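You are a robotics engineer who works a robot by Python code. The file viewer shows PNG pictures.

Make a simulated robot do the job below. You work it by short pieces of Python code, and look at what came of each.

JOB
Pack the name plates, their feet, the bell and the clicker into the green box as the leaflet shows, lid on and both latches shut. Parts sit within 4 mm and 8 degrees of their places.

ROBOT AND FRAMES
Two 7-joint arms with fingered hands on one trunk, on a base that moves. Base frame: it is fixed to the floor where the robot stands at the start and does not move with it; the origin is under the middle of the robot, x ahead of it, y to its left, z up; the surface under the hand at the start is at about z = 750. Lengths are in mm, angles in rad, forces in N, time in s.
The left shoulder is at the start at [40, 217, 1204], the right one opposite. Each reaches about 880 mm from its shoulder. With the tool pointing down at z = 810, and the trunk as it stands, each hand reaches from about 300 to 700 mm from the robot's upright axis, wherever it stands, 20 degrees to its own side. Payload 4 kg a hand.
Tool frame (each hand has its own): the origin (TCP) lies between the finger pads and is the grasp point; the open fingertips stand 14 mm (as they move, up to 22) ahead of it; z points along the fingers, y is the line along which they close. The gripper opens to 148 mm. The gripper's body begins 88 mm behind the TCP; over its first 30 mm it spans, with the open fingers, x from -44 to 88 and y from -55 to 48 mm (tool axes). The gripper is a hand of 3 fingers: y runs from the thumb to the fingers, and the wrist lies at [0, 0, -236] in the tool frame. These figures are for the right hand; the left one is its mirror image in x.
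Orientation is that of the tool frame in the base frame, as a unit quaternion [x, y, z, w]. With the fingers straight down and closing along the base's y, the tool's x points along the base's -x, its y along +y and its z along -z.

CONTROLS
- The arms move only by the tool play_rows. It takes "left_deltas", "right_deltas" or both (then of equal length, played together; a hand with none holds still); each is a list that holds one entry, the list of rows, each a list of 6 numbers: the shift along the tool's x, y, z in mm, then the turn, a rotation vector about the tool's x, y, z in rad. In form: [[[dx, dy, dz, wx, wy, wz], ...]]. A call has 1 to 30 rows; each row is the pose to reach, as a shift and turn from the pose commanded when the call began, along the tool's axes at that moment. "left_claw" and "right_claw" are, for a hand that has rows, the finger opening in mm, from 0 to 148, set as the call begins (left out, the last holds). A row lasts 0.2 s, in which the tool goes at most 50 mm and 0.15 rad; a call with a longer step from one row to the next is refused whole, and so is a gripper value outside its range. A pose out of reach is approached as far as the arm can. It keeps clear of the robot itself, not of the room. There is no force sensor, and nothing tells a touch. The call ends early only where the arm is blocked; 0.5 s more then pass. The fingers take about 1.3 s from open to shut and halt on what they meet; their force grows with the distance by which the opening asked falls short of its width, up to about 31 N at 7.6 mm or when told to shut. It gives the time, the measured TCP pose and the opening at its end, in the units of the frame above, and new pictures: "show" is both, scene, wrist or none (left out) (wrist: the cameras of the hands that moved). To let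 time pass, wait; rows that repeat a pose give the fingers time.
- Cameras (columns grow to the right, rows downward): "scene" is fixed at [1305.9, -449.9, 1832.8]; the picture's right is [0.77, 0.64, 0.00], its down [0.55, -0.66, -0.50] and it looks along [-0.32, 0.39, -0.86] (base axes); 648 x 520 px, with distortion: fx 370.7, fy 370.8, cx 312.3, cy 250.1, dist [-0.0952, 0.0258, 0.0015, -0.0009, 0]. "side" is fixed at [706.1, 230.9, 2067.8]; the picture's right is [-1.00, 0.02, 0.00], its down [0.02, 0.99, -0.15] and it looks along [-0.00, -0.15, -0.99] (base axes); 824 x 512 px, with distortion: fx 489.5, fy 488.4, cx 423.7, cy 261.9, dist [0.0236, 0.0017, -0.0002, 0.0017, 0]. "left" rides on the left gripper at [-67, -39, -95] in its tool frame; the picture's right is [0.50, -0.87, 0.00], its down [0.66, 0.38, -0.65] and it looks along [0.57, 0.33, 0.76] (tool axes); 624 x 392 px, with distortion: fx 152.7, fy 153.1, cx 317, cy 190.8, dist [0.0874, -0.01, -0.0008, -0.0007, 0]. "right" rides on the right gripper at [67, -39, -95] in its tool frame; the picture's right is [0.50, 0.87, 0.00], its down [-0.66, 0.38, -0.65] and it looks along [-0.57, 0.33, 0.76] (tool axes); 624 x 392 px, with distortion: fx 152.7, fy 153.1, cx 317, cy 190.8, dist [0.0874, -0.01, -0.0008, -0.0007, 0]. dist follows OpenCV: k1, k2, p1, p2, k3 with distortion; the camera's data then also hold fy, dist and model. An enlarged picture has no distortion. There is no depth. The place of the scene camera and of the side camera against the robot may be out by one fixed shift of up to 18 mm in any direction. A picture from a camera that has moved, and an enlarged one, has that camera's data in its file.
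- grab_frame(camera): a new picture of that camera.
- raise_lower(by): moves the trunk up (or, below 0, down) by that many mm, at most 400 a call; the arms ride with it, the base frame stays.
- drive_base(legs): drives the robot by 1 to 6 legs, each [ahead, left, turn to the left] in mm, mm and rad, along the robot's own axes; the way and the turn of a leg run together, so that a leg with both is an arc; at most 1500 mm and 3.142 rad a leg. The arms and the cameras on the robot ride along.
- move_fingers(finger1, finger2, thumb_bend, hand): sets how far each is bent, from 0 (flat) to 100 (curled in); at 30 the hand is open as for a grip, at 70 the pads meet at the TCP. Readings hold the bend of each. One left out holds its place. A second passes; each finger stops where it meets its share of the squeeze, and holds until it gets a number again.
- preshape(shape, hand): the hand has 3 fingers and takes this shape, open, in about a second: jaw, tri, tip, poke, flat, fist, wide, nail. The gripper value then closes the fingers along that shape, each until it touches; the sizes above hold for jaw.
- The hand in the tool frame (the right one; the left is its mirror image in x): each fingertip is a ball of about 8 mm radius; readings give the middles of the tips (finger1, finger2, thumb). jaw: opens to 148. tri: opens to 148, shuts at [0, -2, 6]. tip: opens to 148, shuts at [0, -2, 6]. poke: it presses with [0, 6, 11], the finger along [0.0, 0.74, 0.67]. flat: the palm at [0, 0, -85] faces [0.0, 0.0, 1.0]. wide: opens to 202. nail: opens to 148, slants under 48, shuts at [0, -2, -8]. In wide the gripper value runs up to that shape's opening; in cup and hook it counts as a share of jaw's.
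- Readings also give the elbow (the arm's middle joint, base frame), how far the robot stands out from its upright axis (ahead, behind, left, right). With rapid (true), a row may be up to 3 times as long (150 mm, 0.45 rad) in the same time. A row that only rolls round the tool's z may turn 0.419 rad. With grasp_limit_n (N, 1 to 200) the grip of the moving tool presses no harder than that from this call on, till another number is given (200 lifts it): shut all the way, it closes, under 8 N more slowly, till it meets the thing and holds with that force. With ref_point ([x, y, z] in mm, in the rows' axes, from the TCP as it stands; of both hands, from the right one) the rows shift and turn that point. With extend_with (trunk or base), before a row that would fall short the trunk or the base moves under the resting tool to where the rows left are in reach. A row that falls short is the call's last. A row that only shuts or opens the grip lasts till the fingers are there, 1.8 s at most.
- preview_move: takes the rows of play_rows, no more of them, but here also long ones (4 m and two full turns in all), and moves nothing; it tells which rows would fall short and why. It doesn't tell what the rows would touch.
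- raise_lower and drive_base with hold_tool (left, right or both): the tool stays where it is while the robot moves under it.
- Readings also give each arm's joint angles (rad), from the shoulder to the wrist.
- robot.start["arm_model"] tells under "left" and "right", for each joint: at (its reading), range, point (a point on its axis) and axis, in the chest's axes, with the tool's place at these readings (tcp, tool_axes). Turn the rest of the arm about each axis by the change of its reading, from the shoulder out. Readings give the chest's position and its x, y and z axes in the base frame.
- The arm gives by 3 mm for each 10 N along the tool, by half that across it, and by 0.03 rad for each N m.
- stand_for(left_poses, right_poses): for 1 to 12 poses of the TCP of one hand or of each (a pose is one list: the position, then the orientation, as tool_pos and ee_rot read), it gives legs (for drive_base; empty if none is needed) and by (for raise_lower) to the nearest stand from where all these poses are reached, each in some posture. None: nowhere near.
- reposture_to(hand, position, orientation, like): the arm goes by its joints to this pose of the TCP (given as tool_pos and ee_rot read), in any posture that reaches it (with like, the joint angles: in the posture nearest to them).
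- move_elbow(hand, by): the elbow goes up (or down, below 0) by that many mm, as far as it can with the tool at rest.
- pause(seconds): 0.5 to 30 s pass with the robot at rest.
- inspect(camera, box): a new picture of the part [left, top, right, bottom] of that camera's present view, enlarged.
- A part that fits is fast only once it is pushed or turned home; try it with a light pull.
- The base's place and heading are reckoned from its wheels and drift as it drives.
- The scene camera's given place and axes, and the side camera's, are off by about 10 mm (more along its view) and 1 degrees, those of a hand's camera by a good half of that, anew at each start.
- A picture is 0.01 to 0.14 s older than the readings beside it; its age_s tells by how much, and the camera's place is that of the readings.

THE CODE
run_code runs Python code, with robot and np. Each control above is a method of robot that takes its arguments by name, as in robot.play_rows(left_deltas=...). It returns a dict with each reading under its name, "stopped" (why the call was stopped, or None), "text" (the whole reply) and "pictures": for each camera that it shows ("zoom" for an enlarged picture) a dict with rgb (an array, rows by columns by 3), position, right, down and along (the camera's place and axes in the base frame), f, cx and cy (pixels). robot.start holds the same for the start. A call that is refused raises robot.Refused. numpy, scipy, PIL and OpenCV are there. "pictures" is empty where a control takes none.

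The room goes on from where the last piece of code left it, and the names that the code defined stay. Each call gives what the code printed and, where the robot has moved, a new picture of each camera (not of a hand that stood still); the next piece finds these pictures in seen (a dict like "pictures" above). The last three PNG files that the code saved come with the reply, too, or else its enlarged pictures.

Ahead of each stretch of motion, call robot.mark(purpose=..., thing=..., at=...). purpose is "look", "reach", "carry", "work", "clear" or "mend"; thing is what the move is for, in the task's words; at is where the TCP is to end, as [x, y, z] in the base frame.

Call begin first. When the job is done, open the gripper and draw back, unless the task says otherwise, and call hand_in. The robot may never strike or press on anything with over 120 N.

Request:
begin()

```text
The code runs in /workdir/runs/start0.
t: 0.0
left_tool_pos: [379.0, 247.3, 1120.4]
left_ee_rot: [0.0, 1.0, 0.0, -0.001]
left_opening: 147.9
left_shape: jaw
left_bend: [30.0, 30.0, 30.0]
left_fingertips: [[-71.3, 41.3, 6.4], [71.2, 40.4, 6.0], [0.6, -82.2, 6.0]]
left_joint angles: [1.958, 0.939, -1.513, 2.142, -1.943, 2.182, -1.091]
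left_elbow: [259.4, 492.6, 1293.8]
right_tool_pos: [440.2, -103.4, 1049.0]
right_ee_rot: [0.002, 1.0, 0.0, -0.001]
right_opening: 147.9
right_shape: jaw
right_bend: [30.0, 30.0, 30.0]
right_fingertips: [[70.9, 41.0, 5.7], [-71.2, 40.5, 5.7], [-0.1, -82.1, 6.2]]
right_joint angles: [1.648, 0.517, -1.396, 1.941, -2.189, 2.168, 2.258]
right_elbow: [372.2, -368.5, 1235.8]
trunk travel left (down, up): [-375.0, 131.0]
robot x, y, heading: [-0.8, 4.3, 0.001]
stands out: [523.0, 276.0, 560.0, 435.0]
chest position: [5.5, 1.4, 1203.4]
chest axes: [[1.0, 0.0, -0.0043], [0.0, 1.0, -0.0007], [0.0043, 0.0007, 1.0]]
at 0 s; pictures: scene, right, left, side
```

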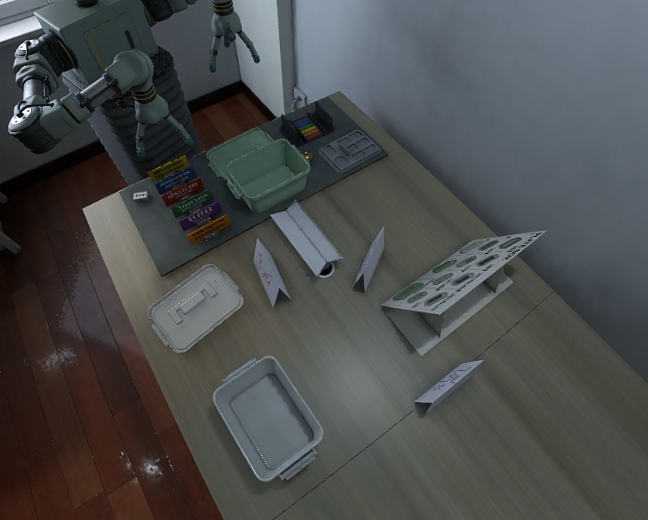

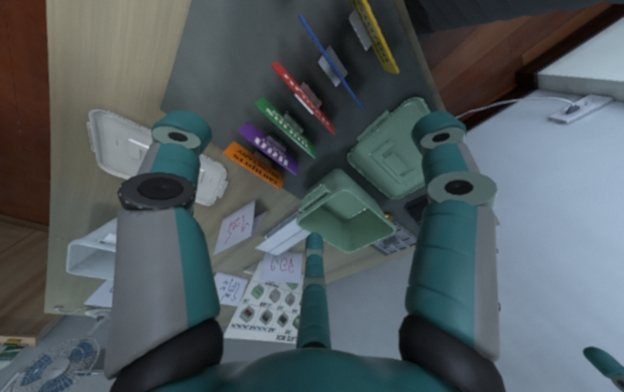

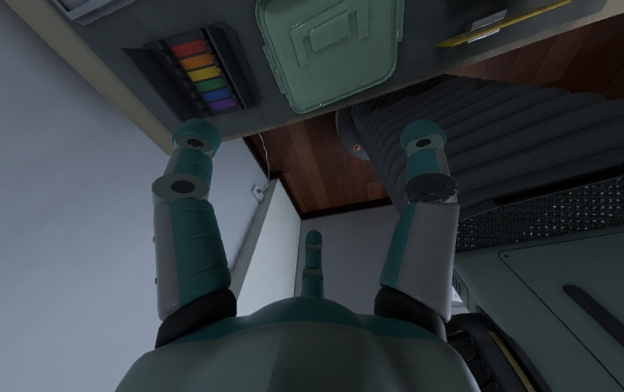

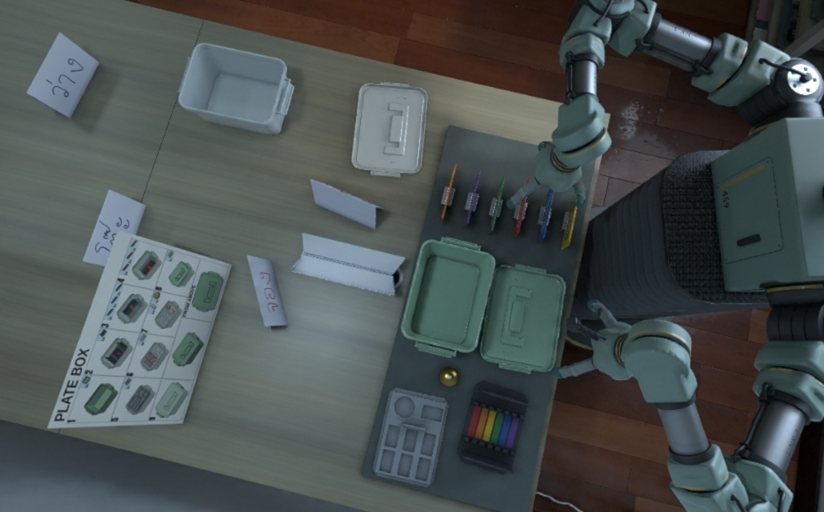

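```python
from PIL import Image
import cv2
def save(p,name):
    Image.fromarray(np.asarray(p['rgb']).astype(np.uint8)).save(name)
r=robot.inspect(camera='side',box=[40,225,240,435])
print(r['text'])
save(r['pictures']['zoom'],'leaf.png')
r=robot.inspect(camera='side',box=[350,330,560,500])
save(r['pictures']['zoom'],'tray.png')
r=robot.inspect(camera='side',box=[390,140,600,380])
save(r['pictures']['zoom'],'box.png')
print({k:v for k,v in robot.start.items() if k not in('pictures','text')})
```

```text
2.44 times; it has an f, cx and cy of its own
{'stopped': None, 't': 0.0, 'left_tool_pos': [379.0, 247.3, 1120.4], 'left_ee_rot': [0.0, 1.0, 0.0, -0.001], 'left_opening': 147.9, 'left_shape': 'jaw', 'left_bend': [30.0, 30.0, 30.0], 'left_fingertips': [[-71.3, 41.3, 6.4], [71.2, 40.4, 6.0], [0.6, -82.2, 6.0]], 'left_joint angles': [1.958, 0.939, -1.513, 2.142, -1.943, 2.182, -1.091], 'left_elbow': [259.4, 492.6, 1293.8], 'right_tool_pos': [440.2, -103.4, 1049.0], 'right_ee_rot': [0.002, 1.0, 0.0, -0.001], 'right_opening': 147.9, 'right_shape': 'jaw', 'right_bend': [30.0, 30.0, 30.0], 'right_fingertips': [[70.9, 41.0, 5.7], [-71.2, 40.5, 5.7], [-0.1, -82.1, 6.2]], 'right_joint angles': [1.648, 0.517, -1.396, 1.941, -2.189, 2.168, 2.258], 'right_elbow': [372.2, -368.5, 1235.8], 'trunk travel left (down, up)': [-375.0, 131.0], 'robot x, y, heading': [-0.8, 4.3, 0.001], 'stands out': [523.0, 276.0, 560.0, 435.0], 'chest position': [5.5, 1.4, 1203.4], 'chest axes': [[1.0, 0.0, -0.0043], [0.0, 1.0, -0.0007], [0.0043, 0.0007, 1.0]], 'arm_model': {'left': {'at': [1.95843, 0.93934, -1.5132, 2.141, -1.94168, 2.18166, -1.09153], 'range': [[-1.15192, 2.96706], [-0.40143, 2.56563], [-2.56563, 2.56563], [0.03491, 2.51327], [-2.86234, 2.86234], [-2.86234, 2.86234], [-3.00197, 3.00197]],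 'point': [[34.8, 145.6, 1.1], [34.8, 215.7, 1.1], [94.6, 304.1, 25.9], [255.8, 492.7, 94.5], [309.2, 420.8, 122.2], [368.5, 244.7, 156.5], [369.0, 244.8, 101.5]], 'axis': [[0.0, -1.0, -0.0007], [-0.3819, -0.0006, 0.9242], [-0.5456, -0.807, -0.226], [0.4242, -0.0334, -0.9049], [-0.3139, 0.9319, -0.1815], [0.3953, 0.768, 0.5039], [-0.0077, -0.0008, 1.0]], 'slides': [False, False, False, False, False, False, False], 'tcp': [370.4, 244.9, -79.2], 'tool_axes': [[-1.0, -0.0002, -0.0077], [-0.0002, 1.0, 0.0008], [0.0077, 0.0008, -1.0]]}, 'right': {'at': [1.64707, 0.51592, -1.39591, 1.94028, -2.18882, 2.16683, 2.25933], 'range': [[-1.15192, 2.96706], [-0.40143, 2.56563], [-2.56563, 2.56563], [0.03491, 2.51327], [-2.86234, 2.86234], [-2.86234, 2.86234], [-3.00197, 3.00197]], 'point': [[34.8, -147.3, 0.9], [34.8, -217.4, 0.8], [129.8, -271.5, 8.5], [365.6, -371.8, 32.7], [406.2, -289.5, 52.4], [429.8, -105.0, 85.2], [430.2, -104.9, 30.2]], 'axis': [[0.0, -1.0, -0.0007], [0.0805, 0.0007, -0.9968], [0.867, -0.4934, 0.0697], [-0.1648, -0.1521, 0.9745], [0.1253, 0.9768, 0.1736], [-0.5451, 0.6712, -0.5023], [0.0064, 0.0021, -1.0]], 'slides': [False, False, False, False, False, False, False], 'tcp': [431.3, -104.5, -150.5], 'tool_axes': [[-1.0, 0.0027, -0.0064], [0.0027, 1.0, 0.0021], [0.0064, 0.0021, -1.0]]}}}
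at 0 s; pictures: leaf.png, tray.png, box.png
```

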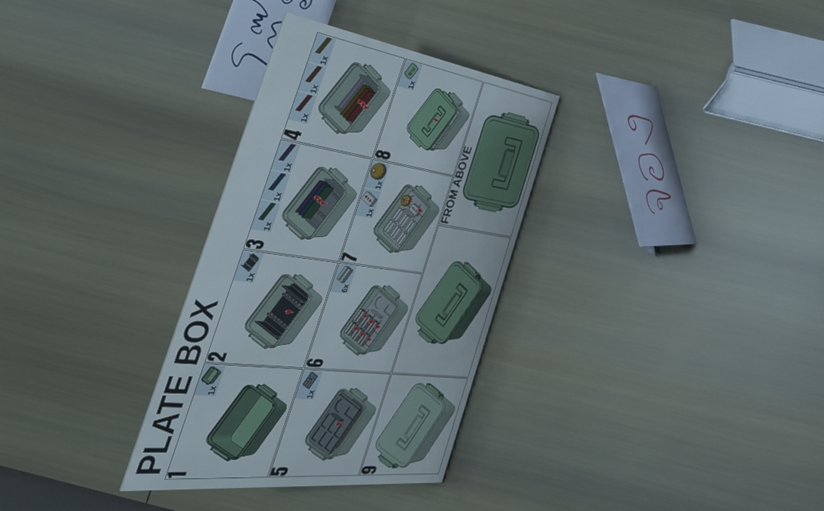

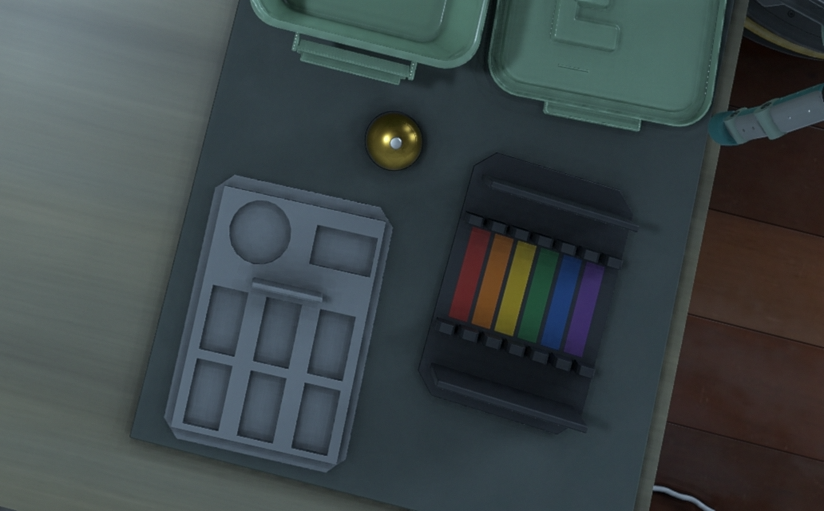

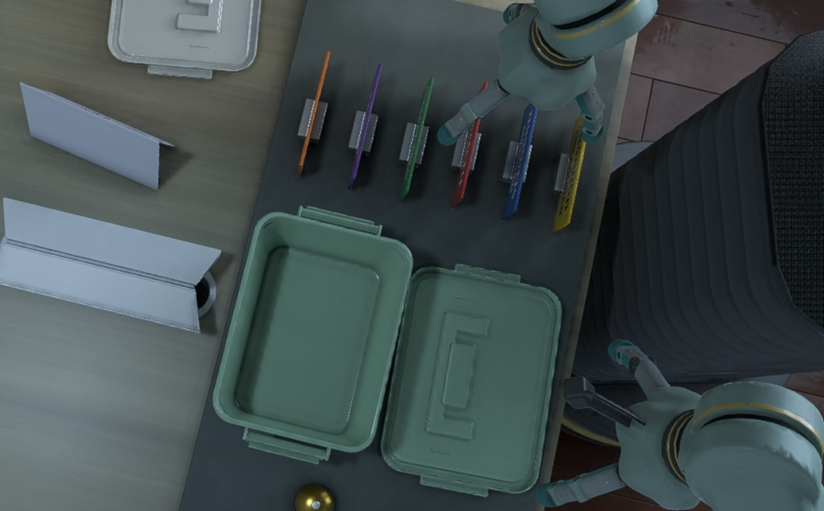

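```python
def zoom(cam,box,name=None):
    r=robot.inspect(camera=cam,box=box)
    p=r['pictures']['zoom']
    if name: save(p,name)
    return p
ps=[]
for i,(cx,cy) in enumerate([(105,385),(130,320),(150,275),(150,385),(175,320),(180,275)]):
    pass
def rotsave(p,name,k=-1):
    Image.fromarray(np.rot90(np.asarray(p['rgb']).astype(np.uint8),k)).save(name)
p1=zoom('side',[55,340,190,425]); rotsave(p1,'a.png')
p2=zoom('side',[80,285,215,370]); rotsave(p2,'b.png')
p3=zoom('side',[105,230,240,315]); rotsave(p3,'c.png')
print(p1['rgb'].shape,p1.keys())
```

```text
(511, 824, 3) dict_keys(['position', 'right', 'down', 'along', 'f', 'cx', 'cy', 'age_s', 'rgb'])
at 0 s; pictures: a.png, b.png, c.png
```

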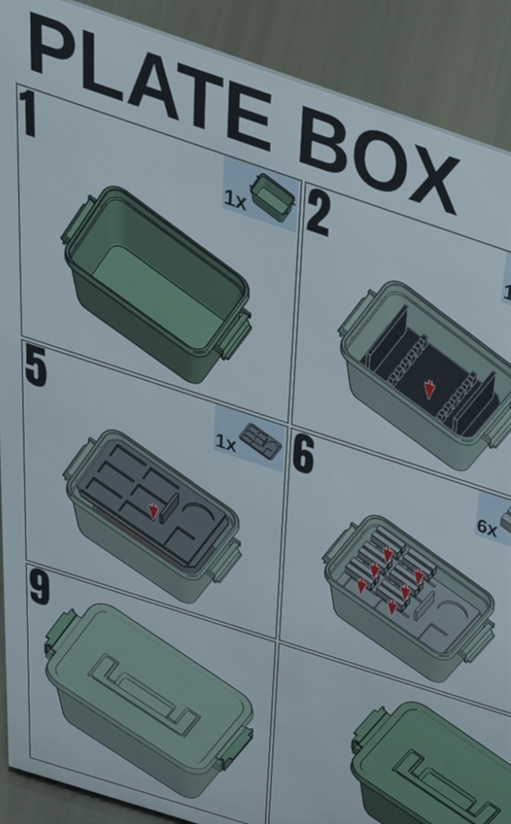

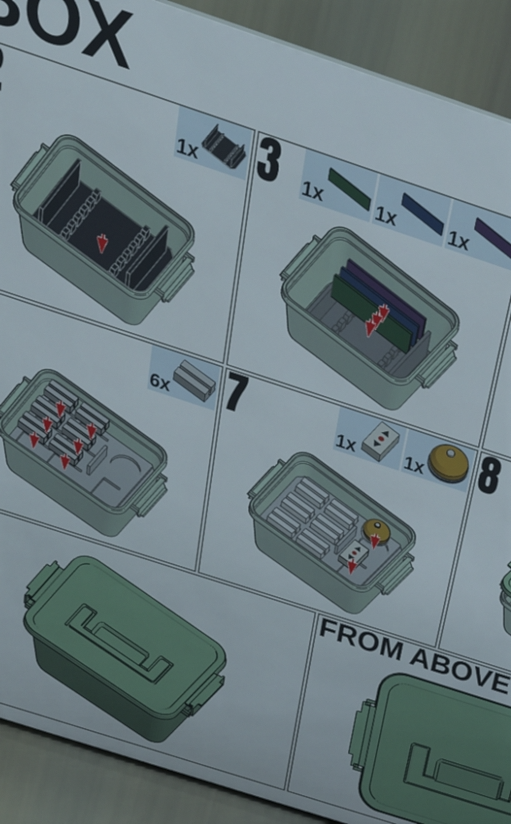

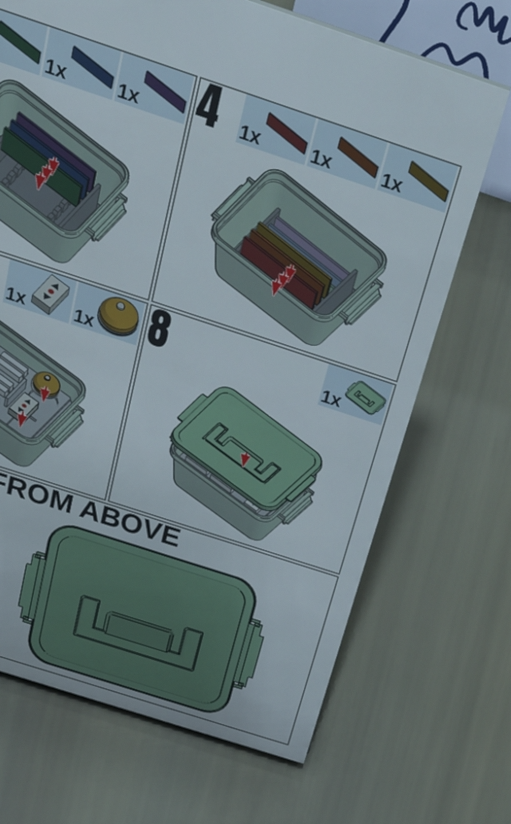

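```python
def big(p,name,k=0,s=1.0):
    a=np.rot90(np.asarray(p['rgb']).astype(np.uint8),k)
    a=np.clip(255*(a/255.)**0.75*1.15,0,255).astype(np.uint8)
    im=Image.fromarray(a)
    if s!=1: im=im.resize((int(im.width*s),int(im.height*s)),Image.LANCZOS)
    im.save(name)
p1=zoom('side',[90,295,160,375]); big(p1,'a.png',-1,1.5)
p2=zoom('side',[115,235,200,330]); big(p2,'b.png',-1,1.5)
p3=zoom('side',[115,290,200,420]); big(p3,'c.png',-1,1.5)
print(p1['rgb'].shape,p1['f'],p2['f'],p3['f'])
```

```text
(511, 824, 3) 3138.1 2636.2 1930.7
at 0 s; pictures: a.png, b.png, c.png
```

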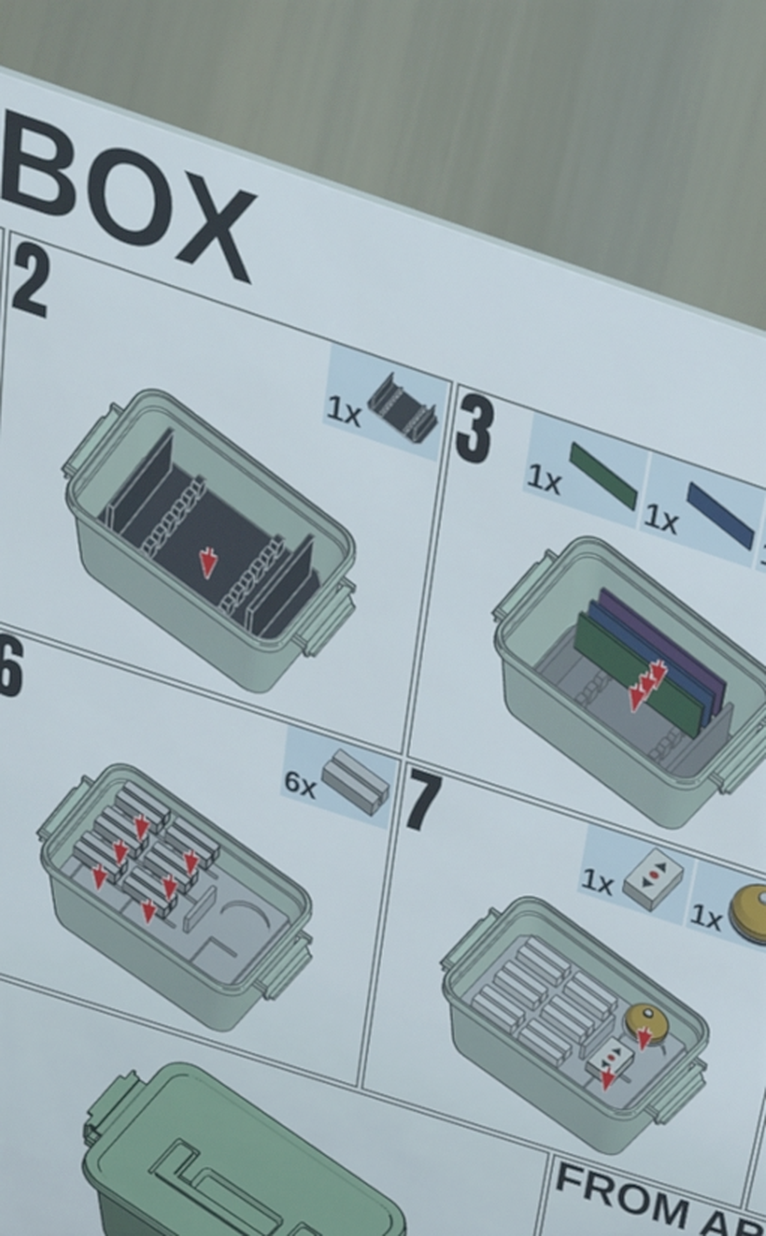

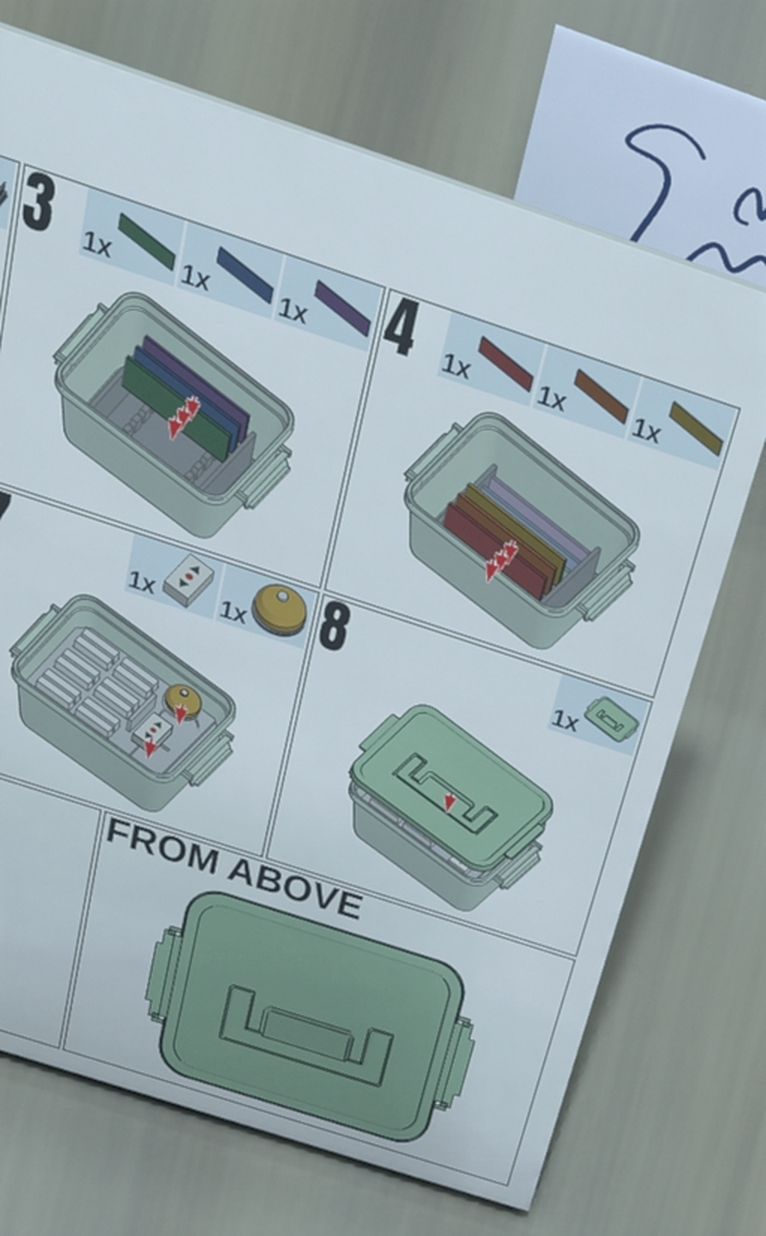

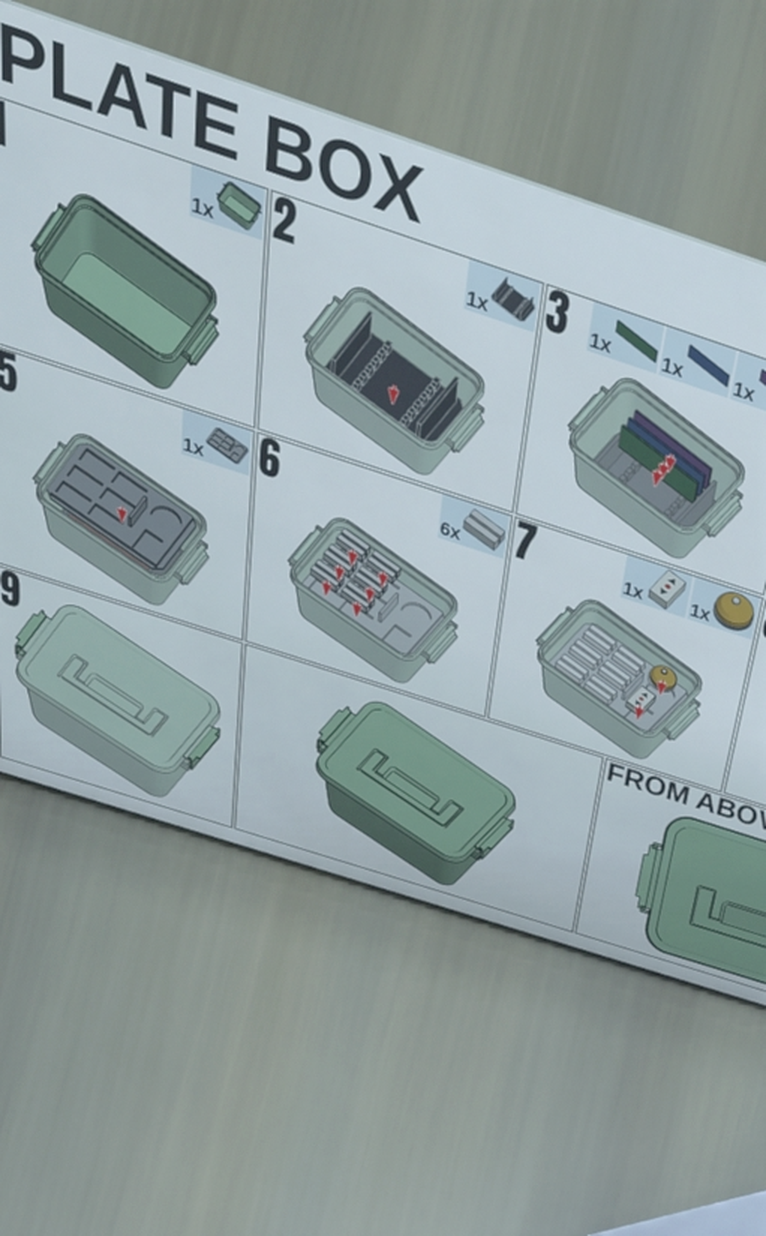

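```python
def big(p,name,k=0,s=1.0,g=0.7):
    a=np.rot90(np.asarray(p['rgb']).astype(np.uint8),k)
    a=np.clip(255*(a/255.)**g*1.15,0,255).astype(np.uint8)
    im=Image.fromarray(a)
    if s!=1: im=im.resize((int(im.width*s),int(im.height*s)),Image.LANCZOS)
    im.save(name)
Z={}
Z['sc_pl']=zoom('scene',[125,150,240,250]); big(Z['sc_pl'],'a.png',0,2)
Z['sc_box']=zoom('scene',[200,120,320,218]); big(Z['sc_box'],'b.png',0,2)
Z['sc_rack']=zoom('scene',[272,92,390,185]); big(Z['sc_rack'],'c.png',0,2)
for k in Z: print(k,{a:b for a,b in Z[k].items() if a!='rgb'},Z[k]['rgb'].shape)
for k,v in robot.start['pictures'].items(): print(k,{a:b for a,b in v.items() if a!='rgb'})
```

```text
sc_pl {'position': array([1305.9, -449.9, 1832.8]), 'right': array([0.7677, 0.6408, 0.    ]), 'down': array([ 0.5533, -0.6629, -0.5044]), 'along': array([-0.3232,  0.3872, -0.8635]), 'f': 1864.8, 'cx': 991.5, 'cy': 520.1, 'age_s': 0.058} (520, 648, 3)
sc_box {'position': array([1305.9, -449.9, 1832.8]), 'right': array([0.7677, 0.6408, 0.    ]), 'down': array([ 0.5533, -0.6629, -0.5044]), 'along': array([-0.3232,  0.3872, -0.8635]), 'f': 1910.9, 'cx': 599.0, 'cy': 685.2, 'age_s': 0.058} (520, 648, 3)
sc_rack {'position': array([1305.9, -449.9, 1832.8]), 'right': array([0.7677, 0.6408, 0.    ]), 'down': array([ 0.5533, -0.6629, -0.5044]), 'along': array([-0.3232,  0.3872, -0.8635]), 'f': 1992.3, 'cx': 220.2, 'cy': 870.3, 'age_s': 0.058} (520, 648, 3)
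scene {'position': array([1305.9, -449.9, 1832.8]), 'right': array([0.7677, 0.6408, 0.    ]), 'down': array([ 0.5533, -0.6629, -0.5044]), 'along': array([-0.3232,  0.3872, -0.8635]), 'f': 370.7, 'cx': 312.3, 'cy': 250.1, 'fy': 370.8, 'dist': array([-0.0952,  0.0258,  0.0015, -0.0009,  0.    ]), 'model': 'radial', 'age_s': 0.058}
right {'position': array([ 372.3, -141.4, 1142.4]), 'right': array([-0.4969,  0.8678,  0.002 ]), 'down': array([0.6577, 0.3751, 0.6532]), 'along': array([ 0.5661,  0.3259, -0.7572]), 'f': 152.7, 'cx': 317.0, 'cy': 190.8, 'fy': 153.1, 'dist': array([ 0.0874, -0.01  , -0.0008, -0.0007,  0.    ]), 'model': 'radial', 'age_s': 0.022}
left {'position': array([ 448.1,  205.9, 1215. ]), 'right': array([-0.4991, -0.8665,  0.0011]), 'down': array([-0.6545,  0.3779,  0.6549]), 'along': array([-0.568 ,  0.3262, -0.7557]), 'f': 152.7, 'cx': 317.0, 'cy': 190.8, 'fy': 153.1, 'dist': array([ 0.0874, -0.01  , -0.0008, -0.0007,  0.    ]), 'model': 'radial', 'age_s': 0.043}
side {'position': array([ 706.1,  230.9, 2067.8]), 'right': array([-0.9999,  0.0159,  0.    ]), 'down': array([ 0.0157,  0.9886, -0.1497]), 'along': array([-0.0024, -0.1497, -0.9887]), 'f': 489.5, 'cx': 423.7, 'cy': 261.9, 'fy': 488.4, 'dist': array([ 0.0236,  0.0017, -0.0002,  0.0017,  0.    ]), 'model': 'radial', 'age_s': 0.055}
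at 0 s; pictures: a.png, b.png, c.png
```

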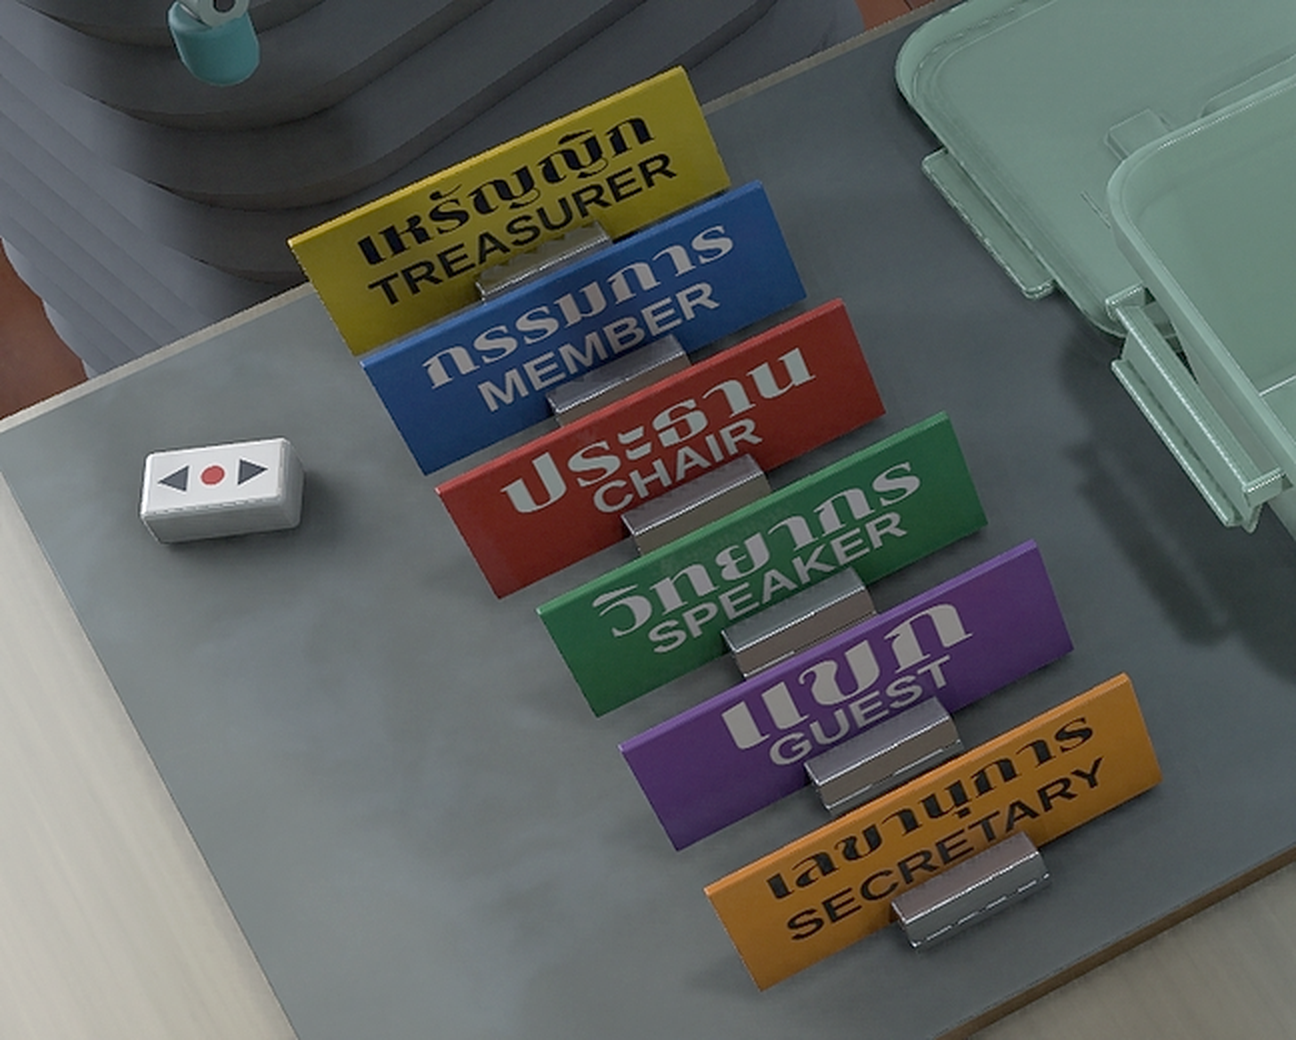

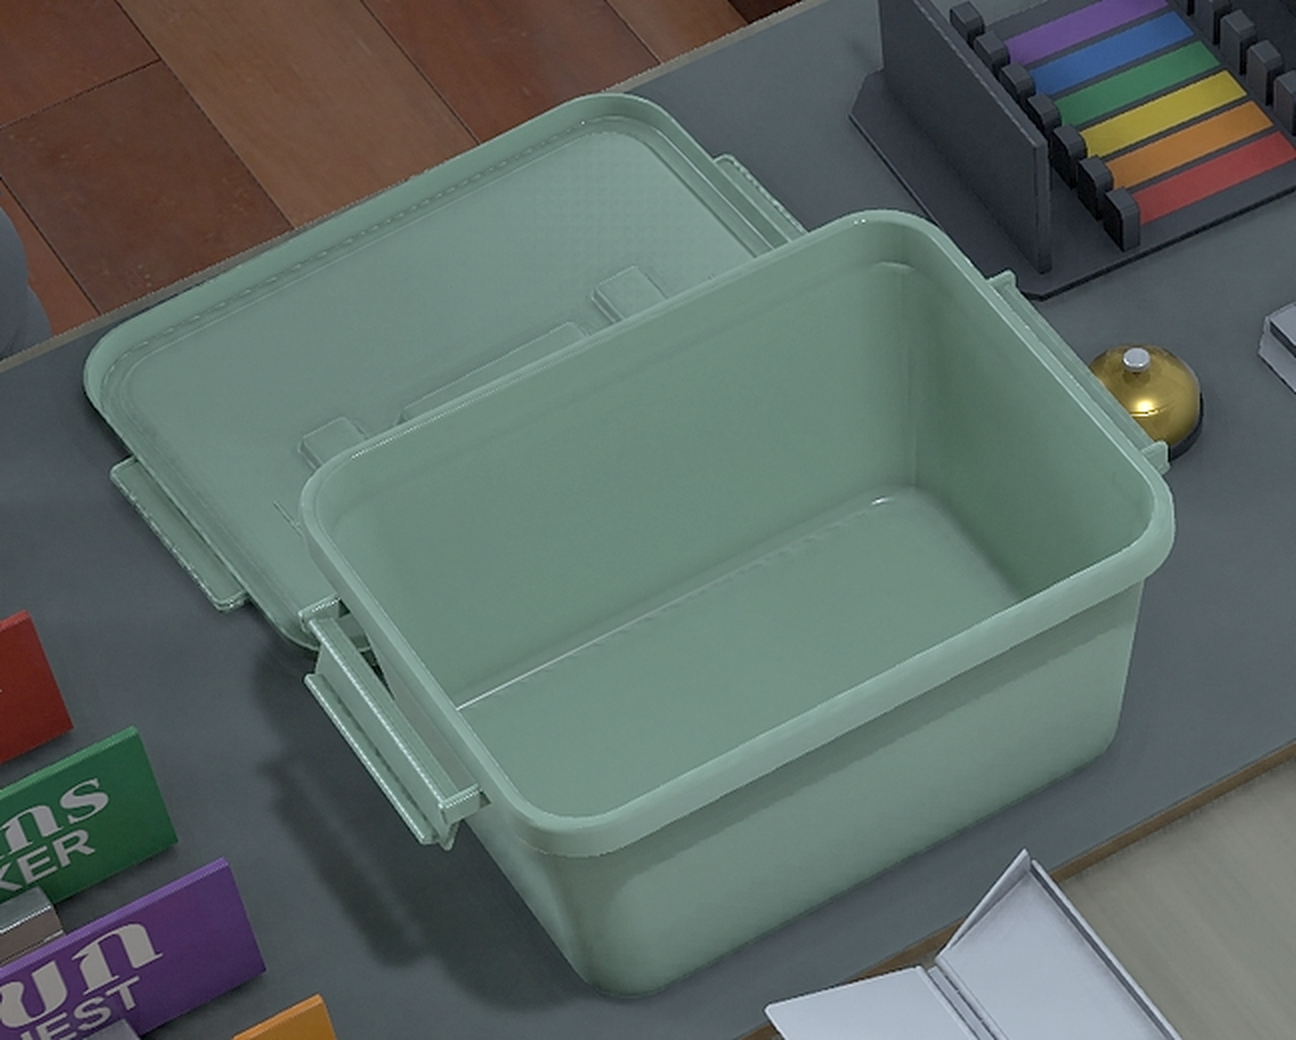

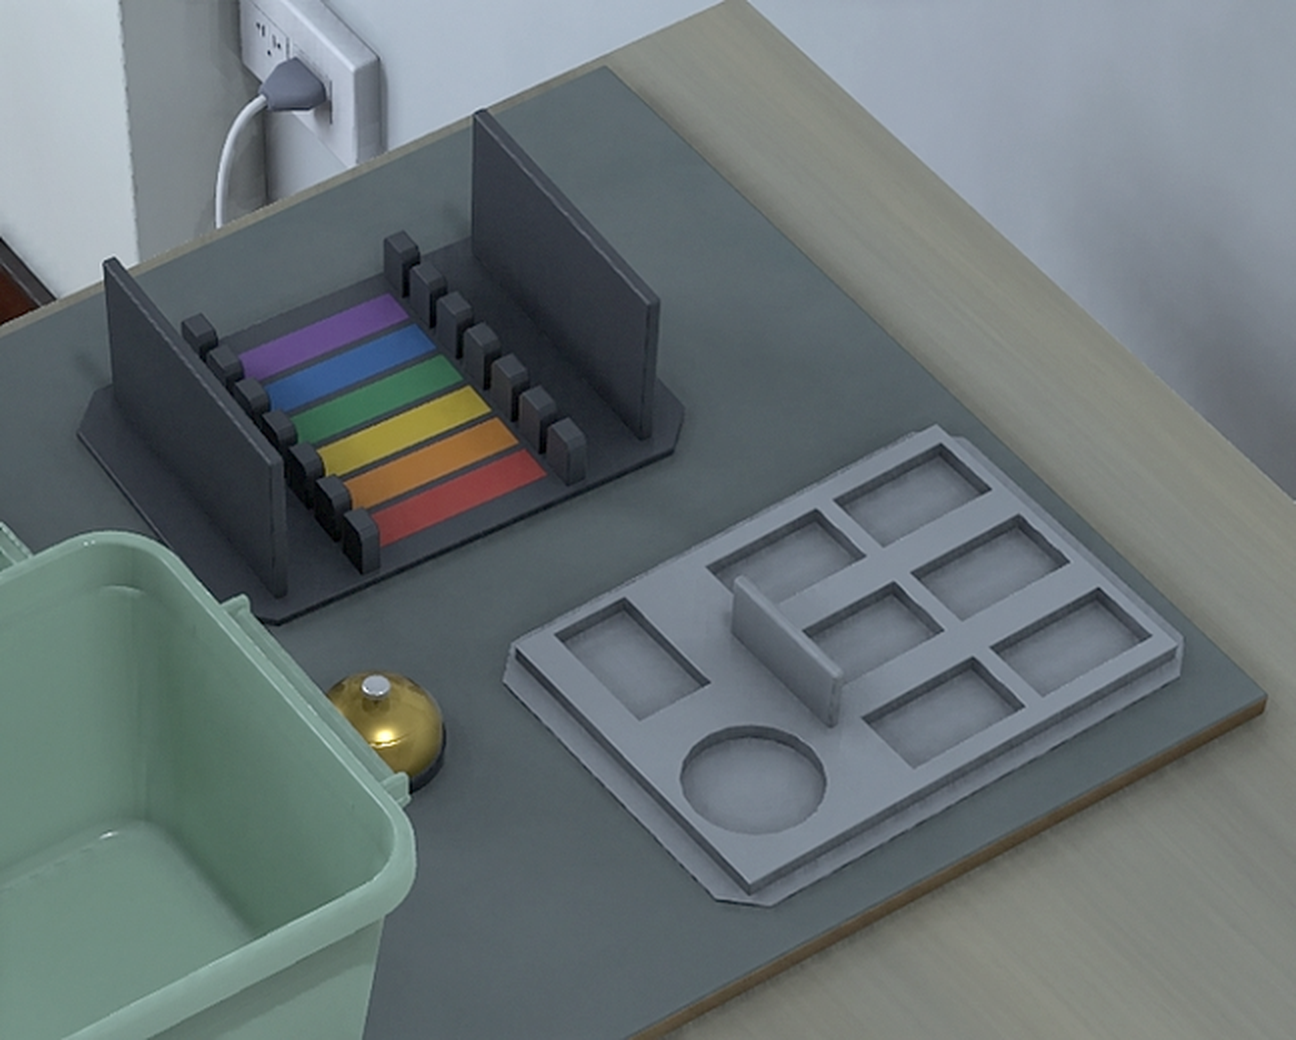

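```python
import pickle
from scipy.spatial.transform import Rotation as Rot
from scipy.optimize import least_squares
CAMS={k:{a:b for a,b in v.items() if a!='rgb'} for k,v in robot.start['pictures'].items()}
def mosaic(cam,box,scale=6):
    c=CAMS[cam]; F=c['f']*scale
    W,H={'side':(824,512),'scene':(648,520)}[cam]
    tw,th=W/6*0.98,H/6*0.98
    l,t,r_,b=box
    x0=(l-c['cx'])*scale; y0=(t-c['cy'])*scale
    Wm=int((r_-l)*scale); Hm=int((b-t)*scale)
    acc=np.zeros((Hm,Wm,3)); wt=np.zeros((Hm,Wm))
    nx=int(np.ceil((r_-l)/(tw*0.8))); ny=int(np.ceil((b-t)/(th*0.8)))
    for i in range(nx):
        for j in range(ny):
            cx=l+(i+.5)*(r_-l)/nx; cy=t+(j+.5)*(b-t)/ny
            bx=[max(0,cx-tw/2),max(0,cy-th/2),min(W,cx+tw/2),min(H,cy+th/2)]
            p=zoom(cam,[int(round(v)) for v in bx])
            s=F/p['f']
            M=np.array([[s,0,-p['cx']*s-x0],[0,s,-p['cy']*s-y0]])
            im=cv2.warpAffine(p['rgb'].astype(np.float32),M,(Wm,Hm),flags=cv2.INTER_CUBIC)
            h,w=p['rgb'].shape[:2]
            m=np.outer(np.minimum(np.arange(h),np.arange(h)[::-1]),np.minimum(np.arange(w),np.arange(w)[::-1])).astype(np.float32)
            m=np.maximum(m-300,0)**2
            mm=cv2.warpAffine(m,M,(Wm,Hm))
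            acc+=im*mm[...,None]; wt+=mm
    out=np.clip(acc/np.maximum(wt,1e-6)[...,None],0,255).astype(np.uint8)
    return dict(rgb=out,position=c['position'],right=c['right'],down=c['down'],along=c['along'],f=F,cx=-x0,cy=-y0,cam=cam)
M0={}
M0['side']=mosaic('side',[350,100,640,512])
M0['scene']=mosaic('scene',[110,20,400,285])
def crop(p,box,name,s=2,g=0.7,grid=50,pts=None,lines=None):
    l,t,r_,b=[int(v) for v in box]
    a=np.asarray(p['rgb'])[max(t,0):b,max(l,0):r_]
    l=max(l,0);t=max(t,0)
    a=np.clip(255*(a/255.)**g*1.15,0,255).astype(np.uint8)
    a=cv2.resize(a,None,fx=s,fy=s,interpolation=cv2.INTER_CUBIC)
    a=np.ascontiguousarray(a)
    if grid:
        for x in range((l//grid+1)*grid,r_,grid):
            X=int((x-l+.5)*s-.5); cv2.line(a,(X,0),(X,8),(255,255,0),1); cv2.putText(a,str(x),(X-14,20),0,0.4,(255,255,0),1)
        for y in range((t//grid+1)*grid,b,grid):
            Y=int((y-t+.5)*s-.5); cv2.line(a,(0,Y),(8,Y),(255,255,0),1); cv2.putText(a,str(y),(10,Y+4),0,0.4,(255,255,0),1)
    T=lambda q:(int(round(((q[0]-l+.5)*s-.5)*16)),int(round(((q[1]-t+.5)*s-.5)*16)))
    if pts is not None:
        for q in pts: cv2.circle(a,T(q),40,(255,0,255),1,cv2.LINE_AA,4)
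    if lines is not None:
        for L in lines:
            for q0,q1 in zip(L[:-1],L[1:]):
                if np.all(np.abs(q0)<1e4) and np.all(np.abs(q1)<1e4): cv2.line(a,T(q0),T(q1),(255,60,60),1,cv2.LINE_AA,4)
    Image.fromarray(a).save(name)
print(M0['side']['rgb'].shape,M0['scene']['rgb'].shape)
crop(M0['side'],[0,0,1740,2472],'a.png',0.6,grid=100)
crop(M0['scene'],[0,0,1740,1590],'b.png',0.8,grid=100)
pickle.dump(M0,open('M0.pkl','wb'))
```

```text
(2472, 1740, 3) (1590, 1740, 3)
at 0 s; pictures: a.png, b.png
```

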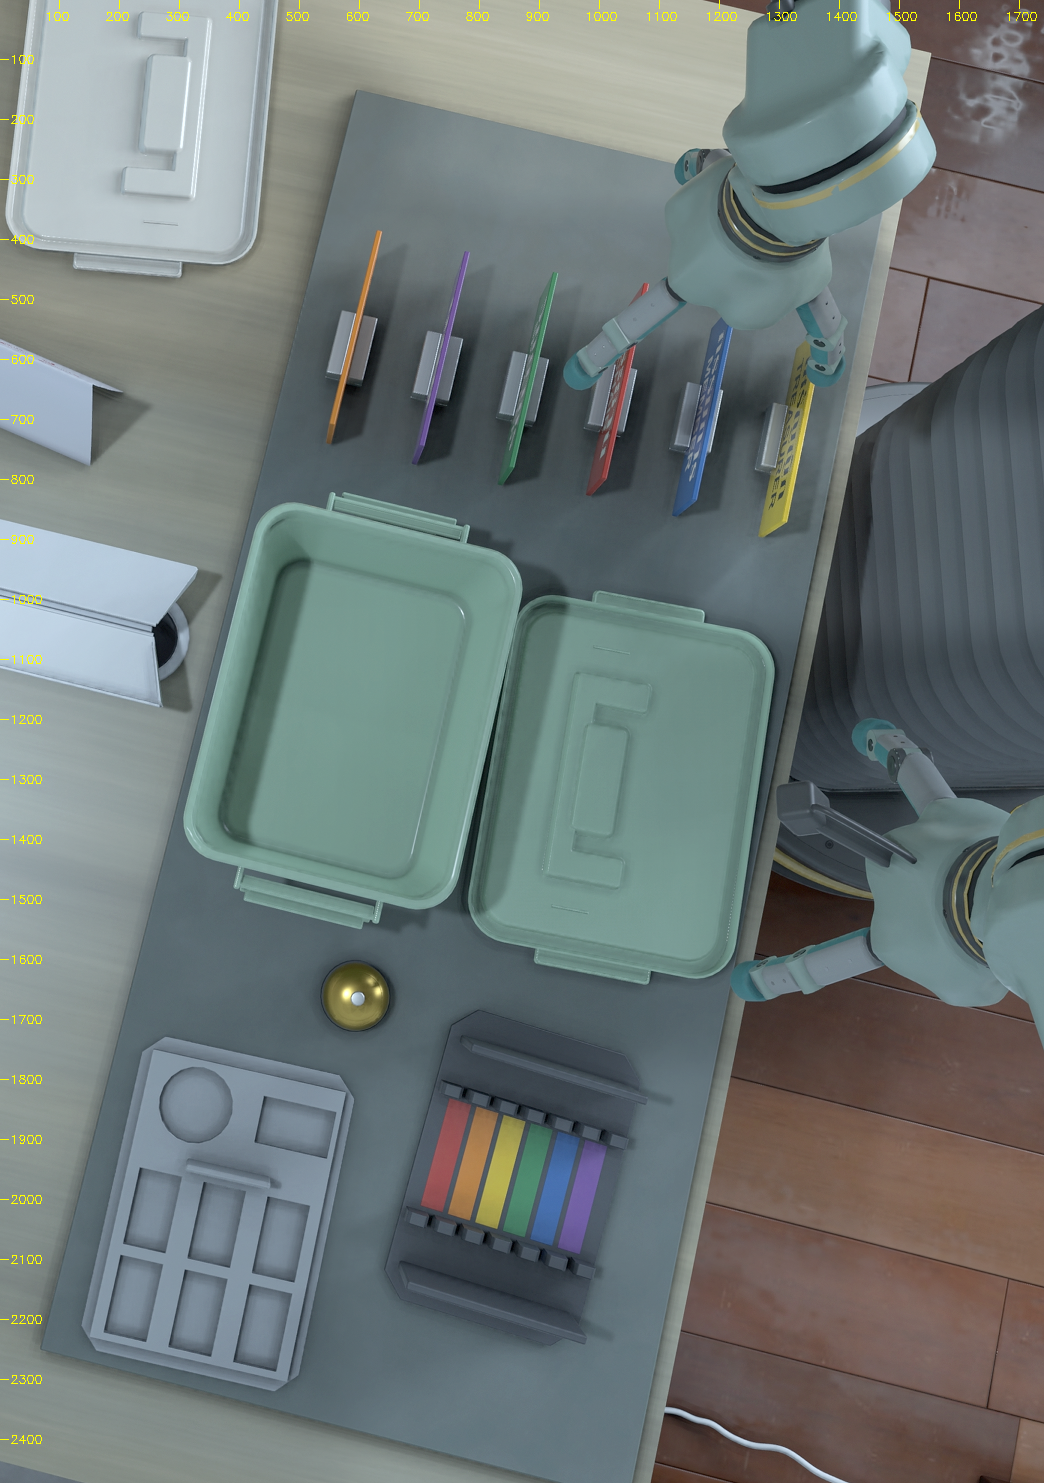

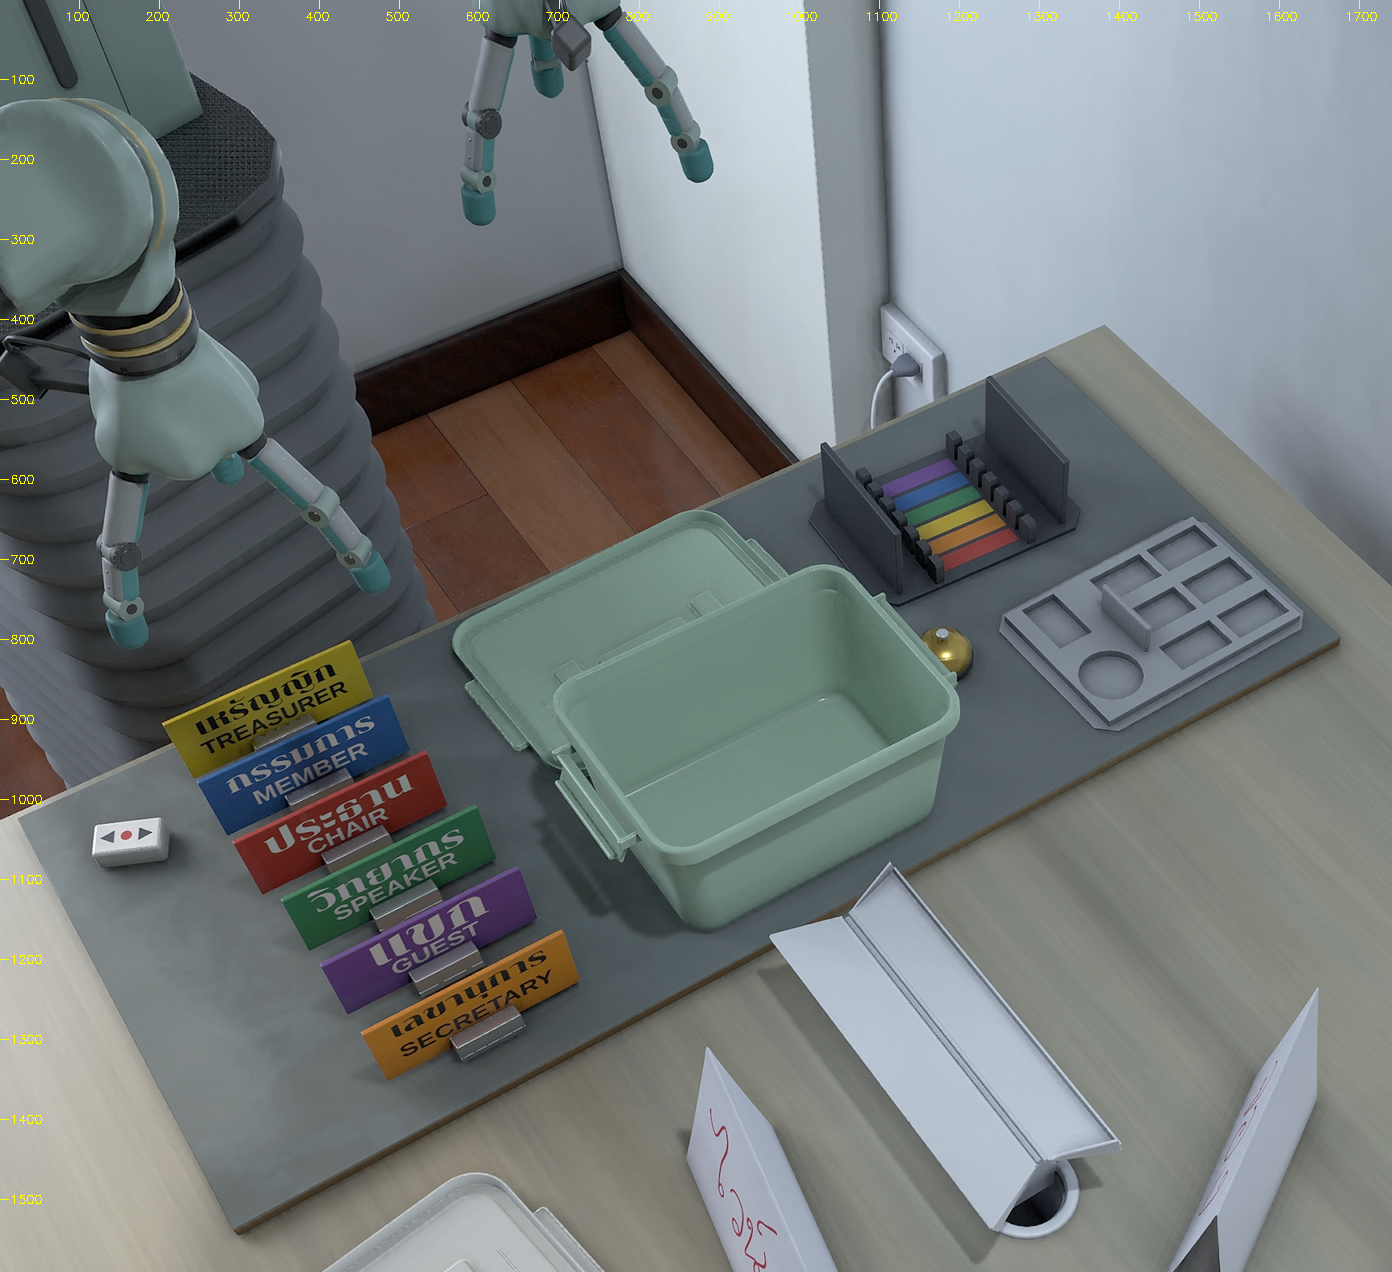

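```python
crop(M0['side'],[480,120,1500,950],'a.png',1.5)
crop(M0['scene'],[0,700,800,1590],'b.png',1.6)
crop(M0['side'],[50,1550,1320,2472],'c.png',1.25)
```

```text
at 0 s; pictures: a.png, b.png, c.png
```

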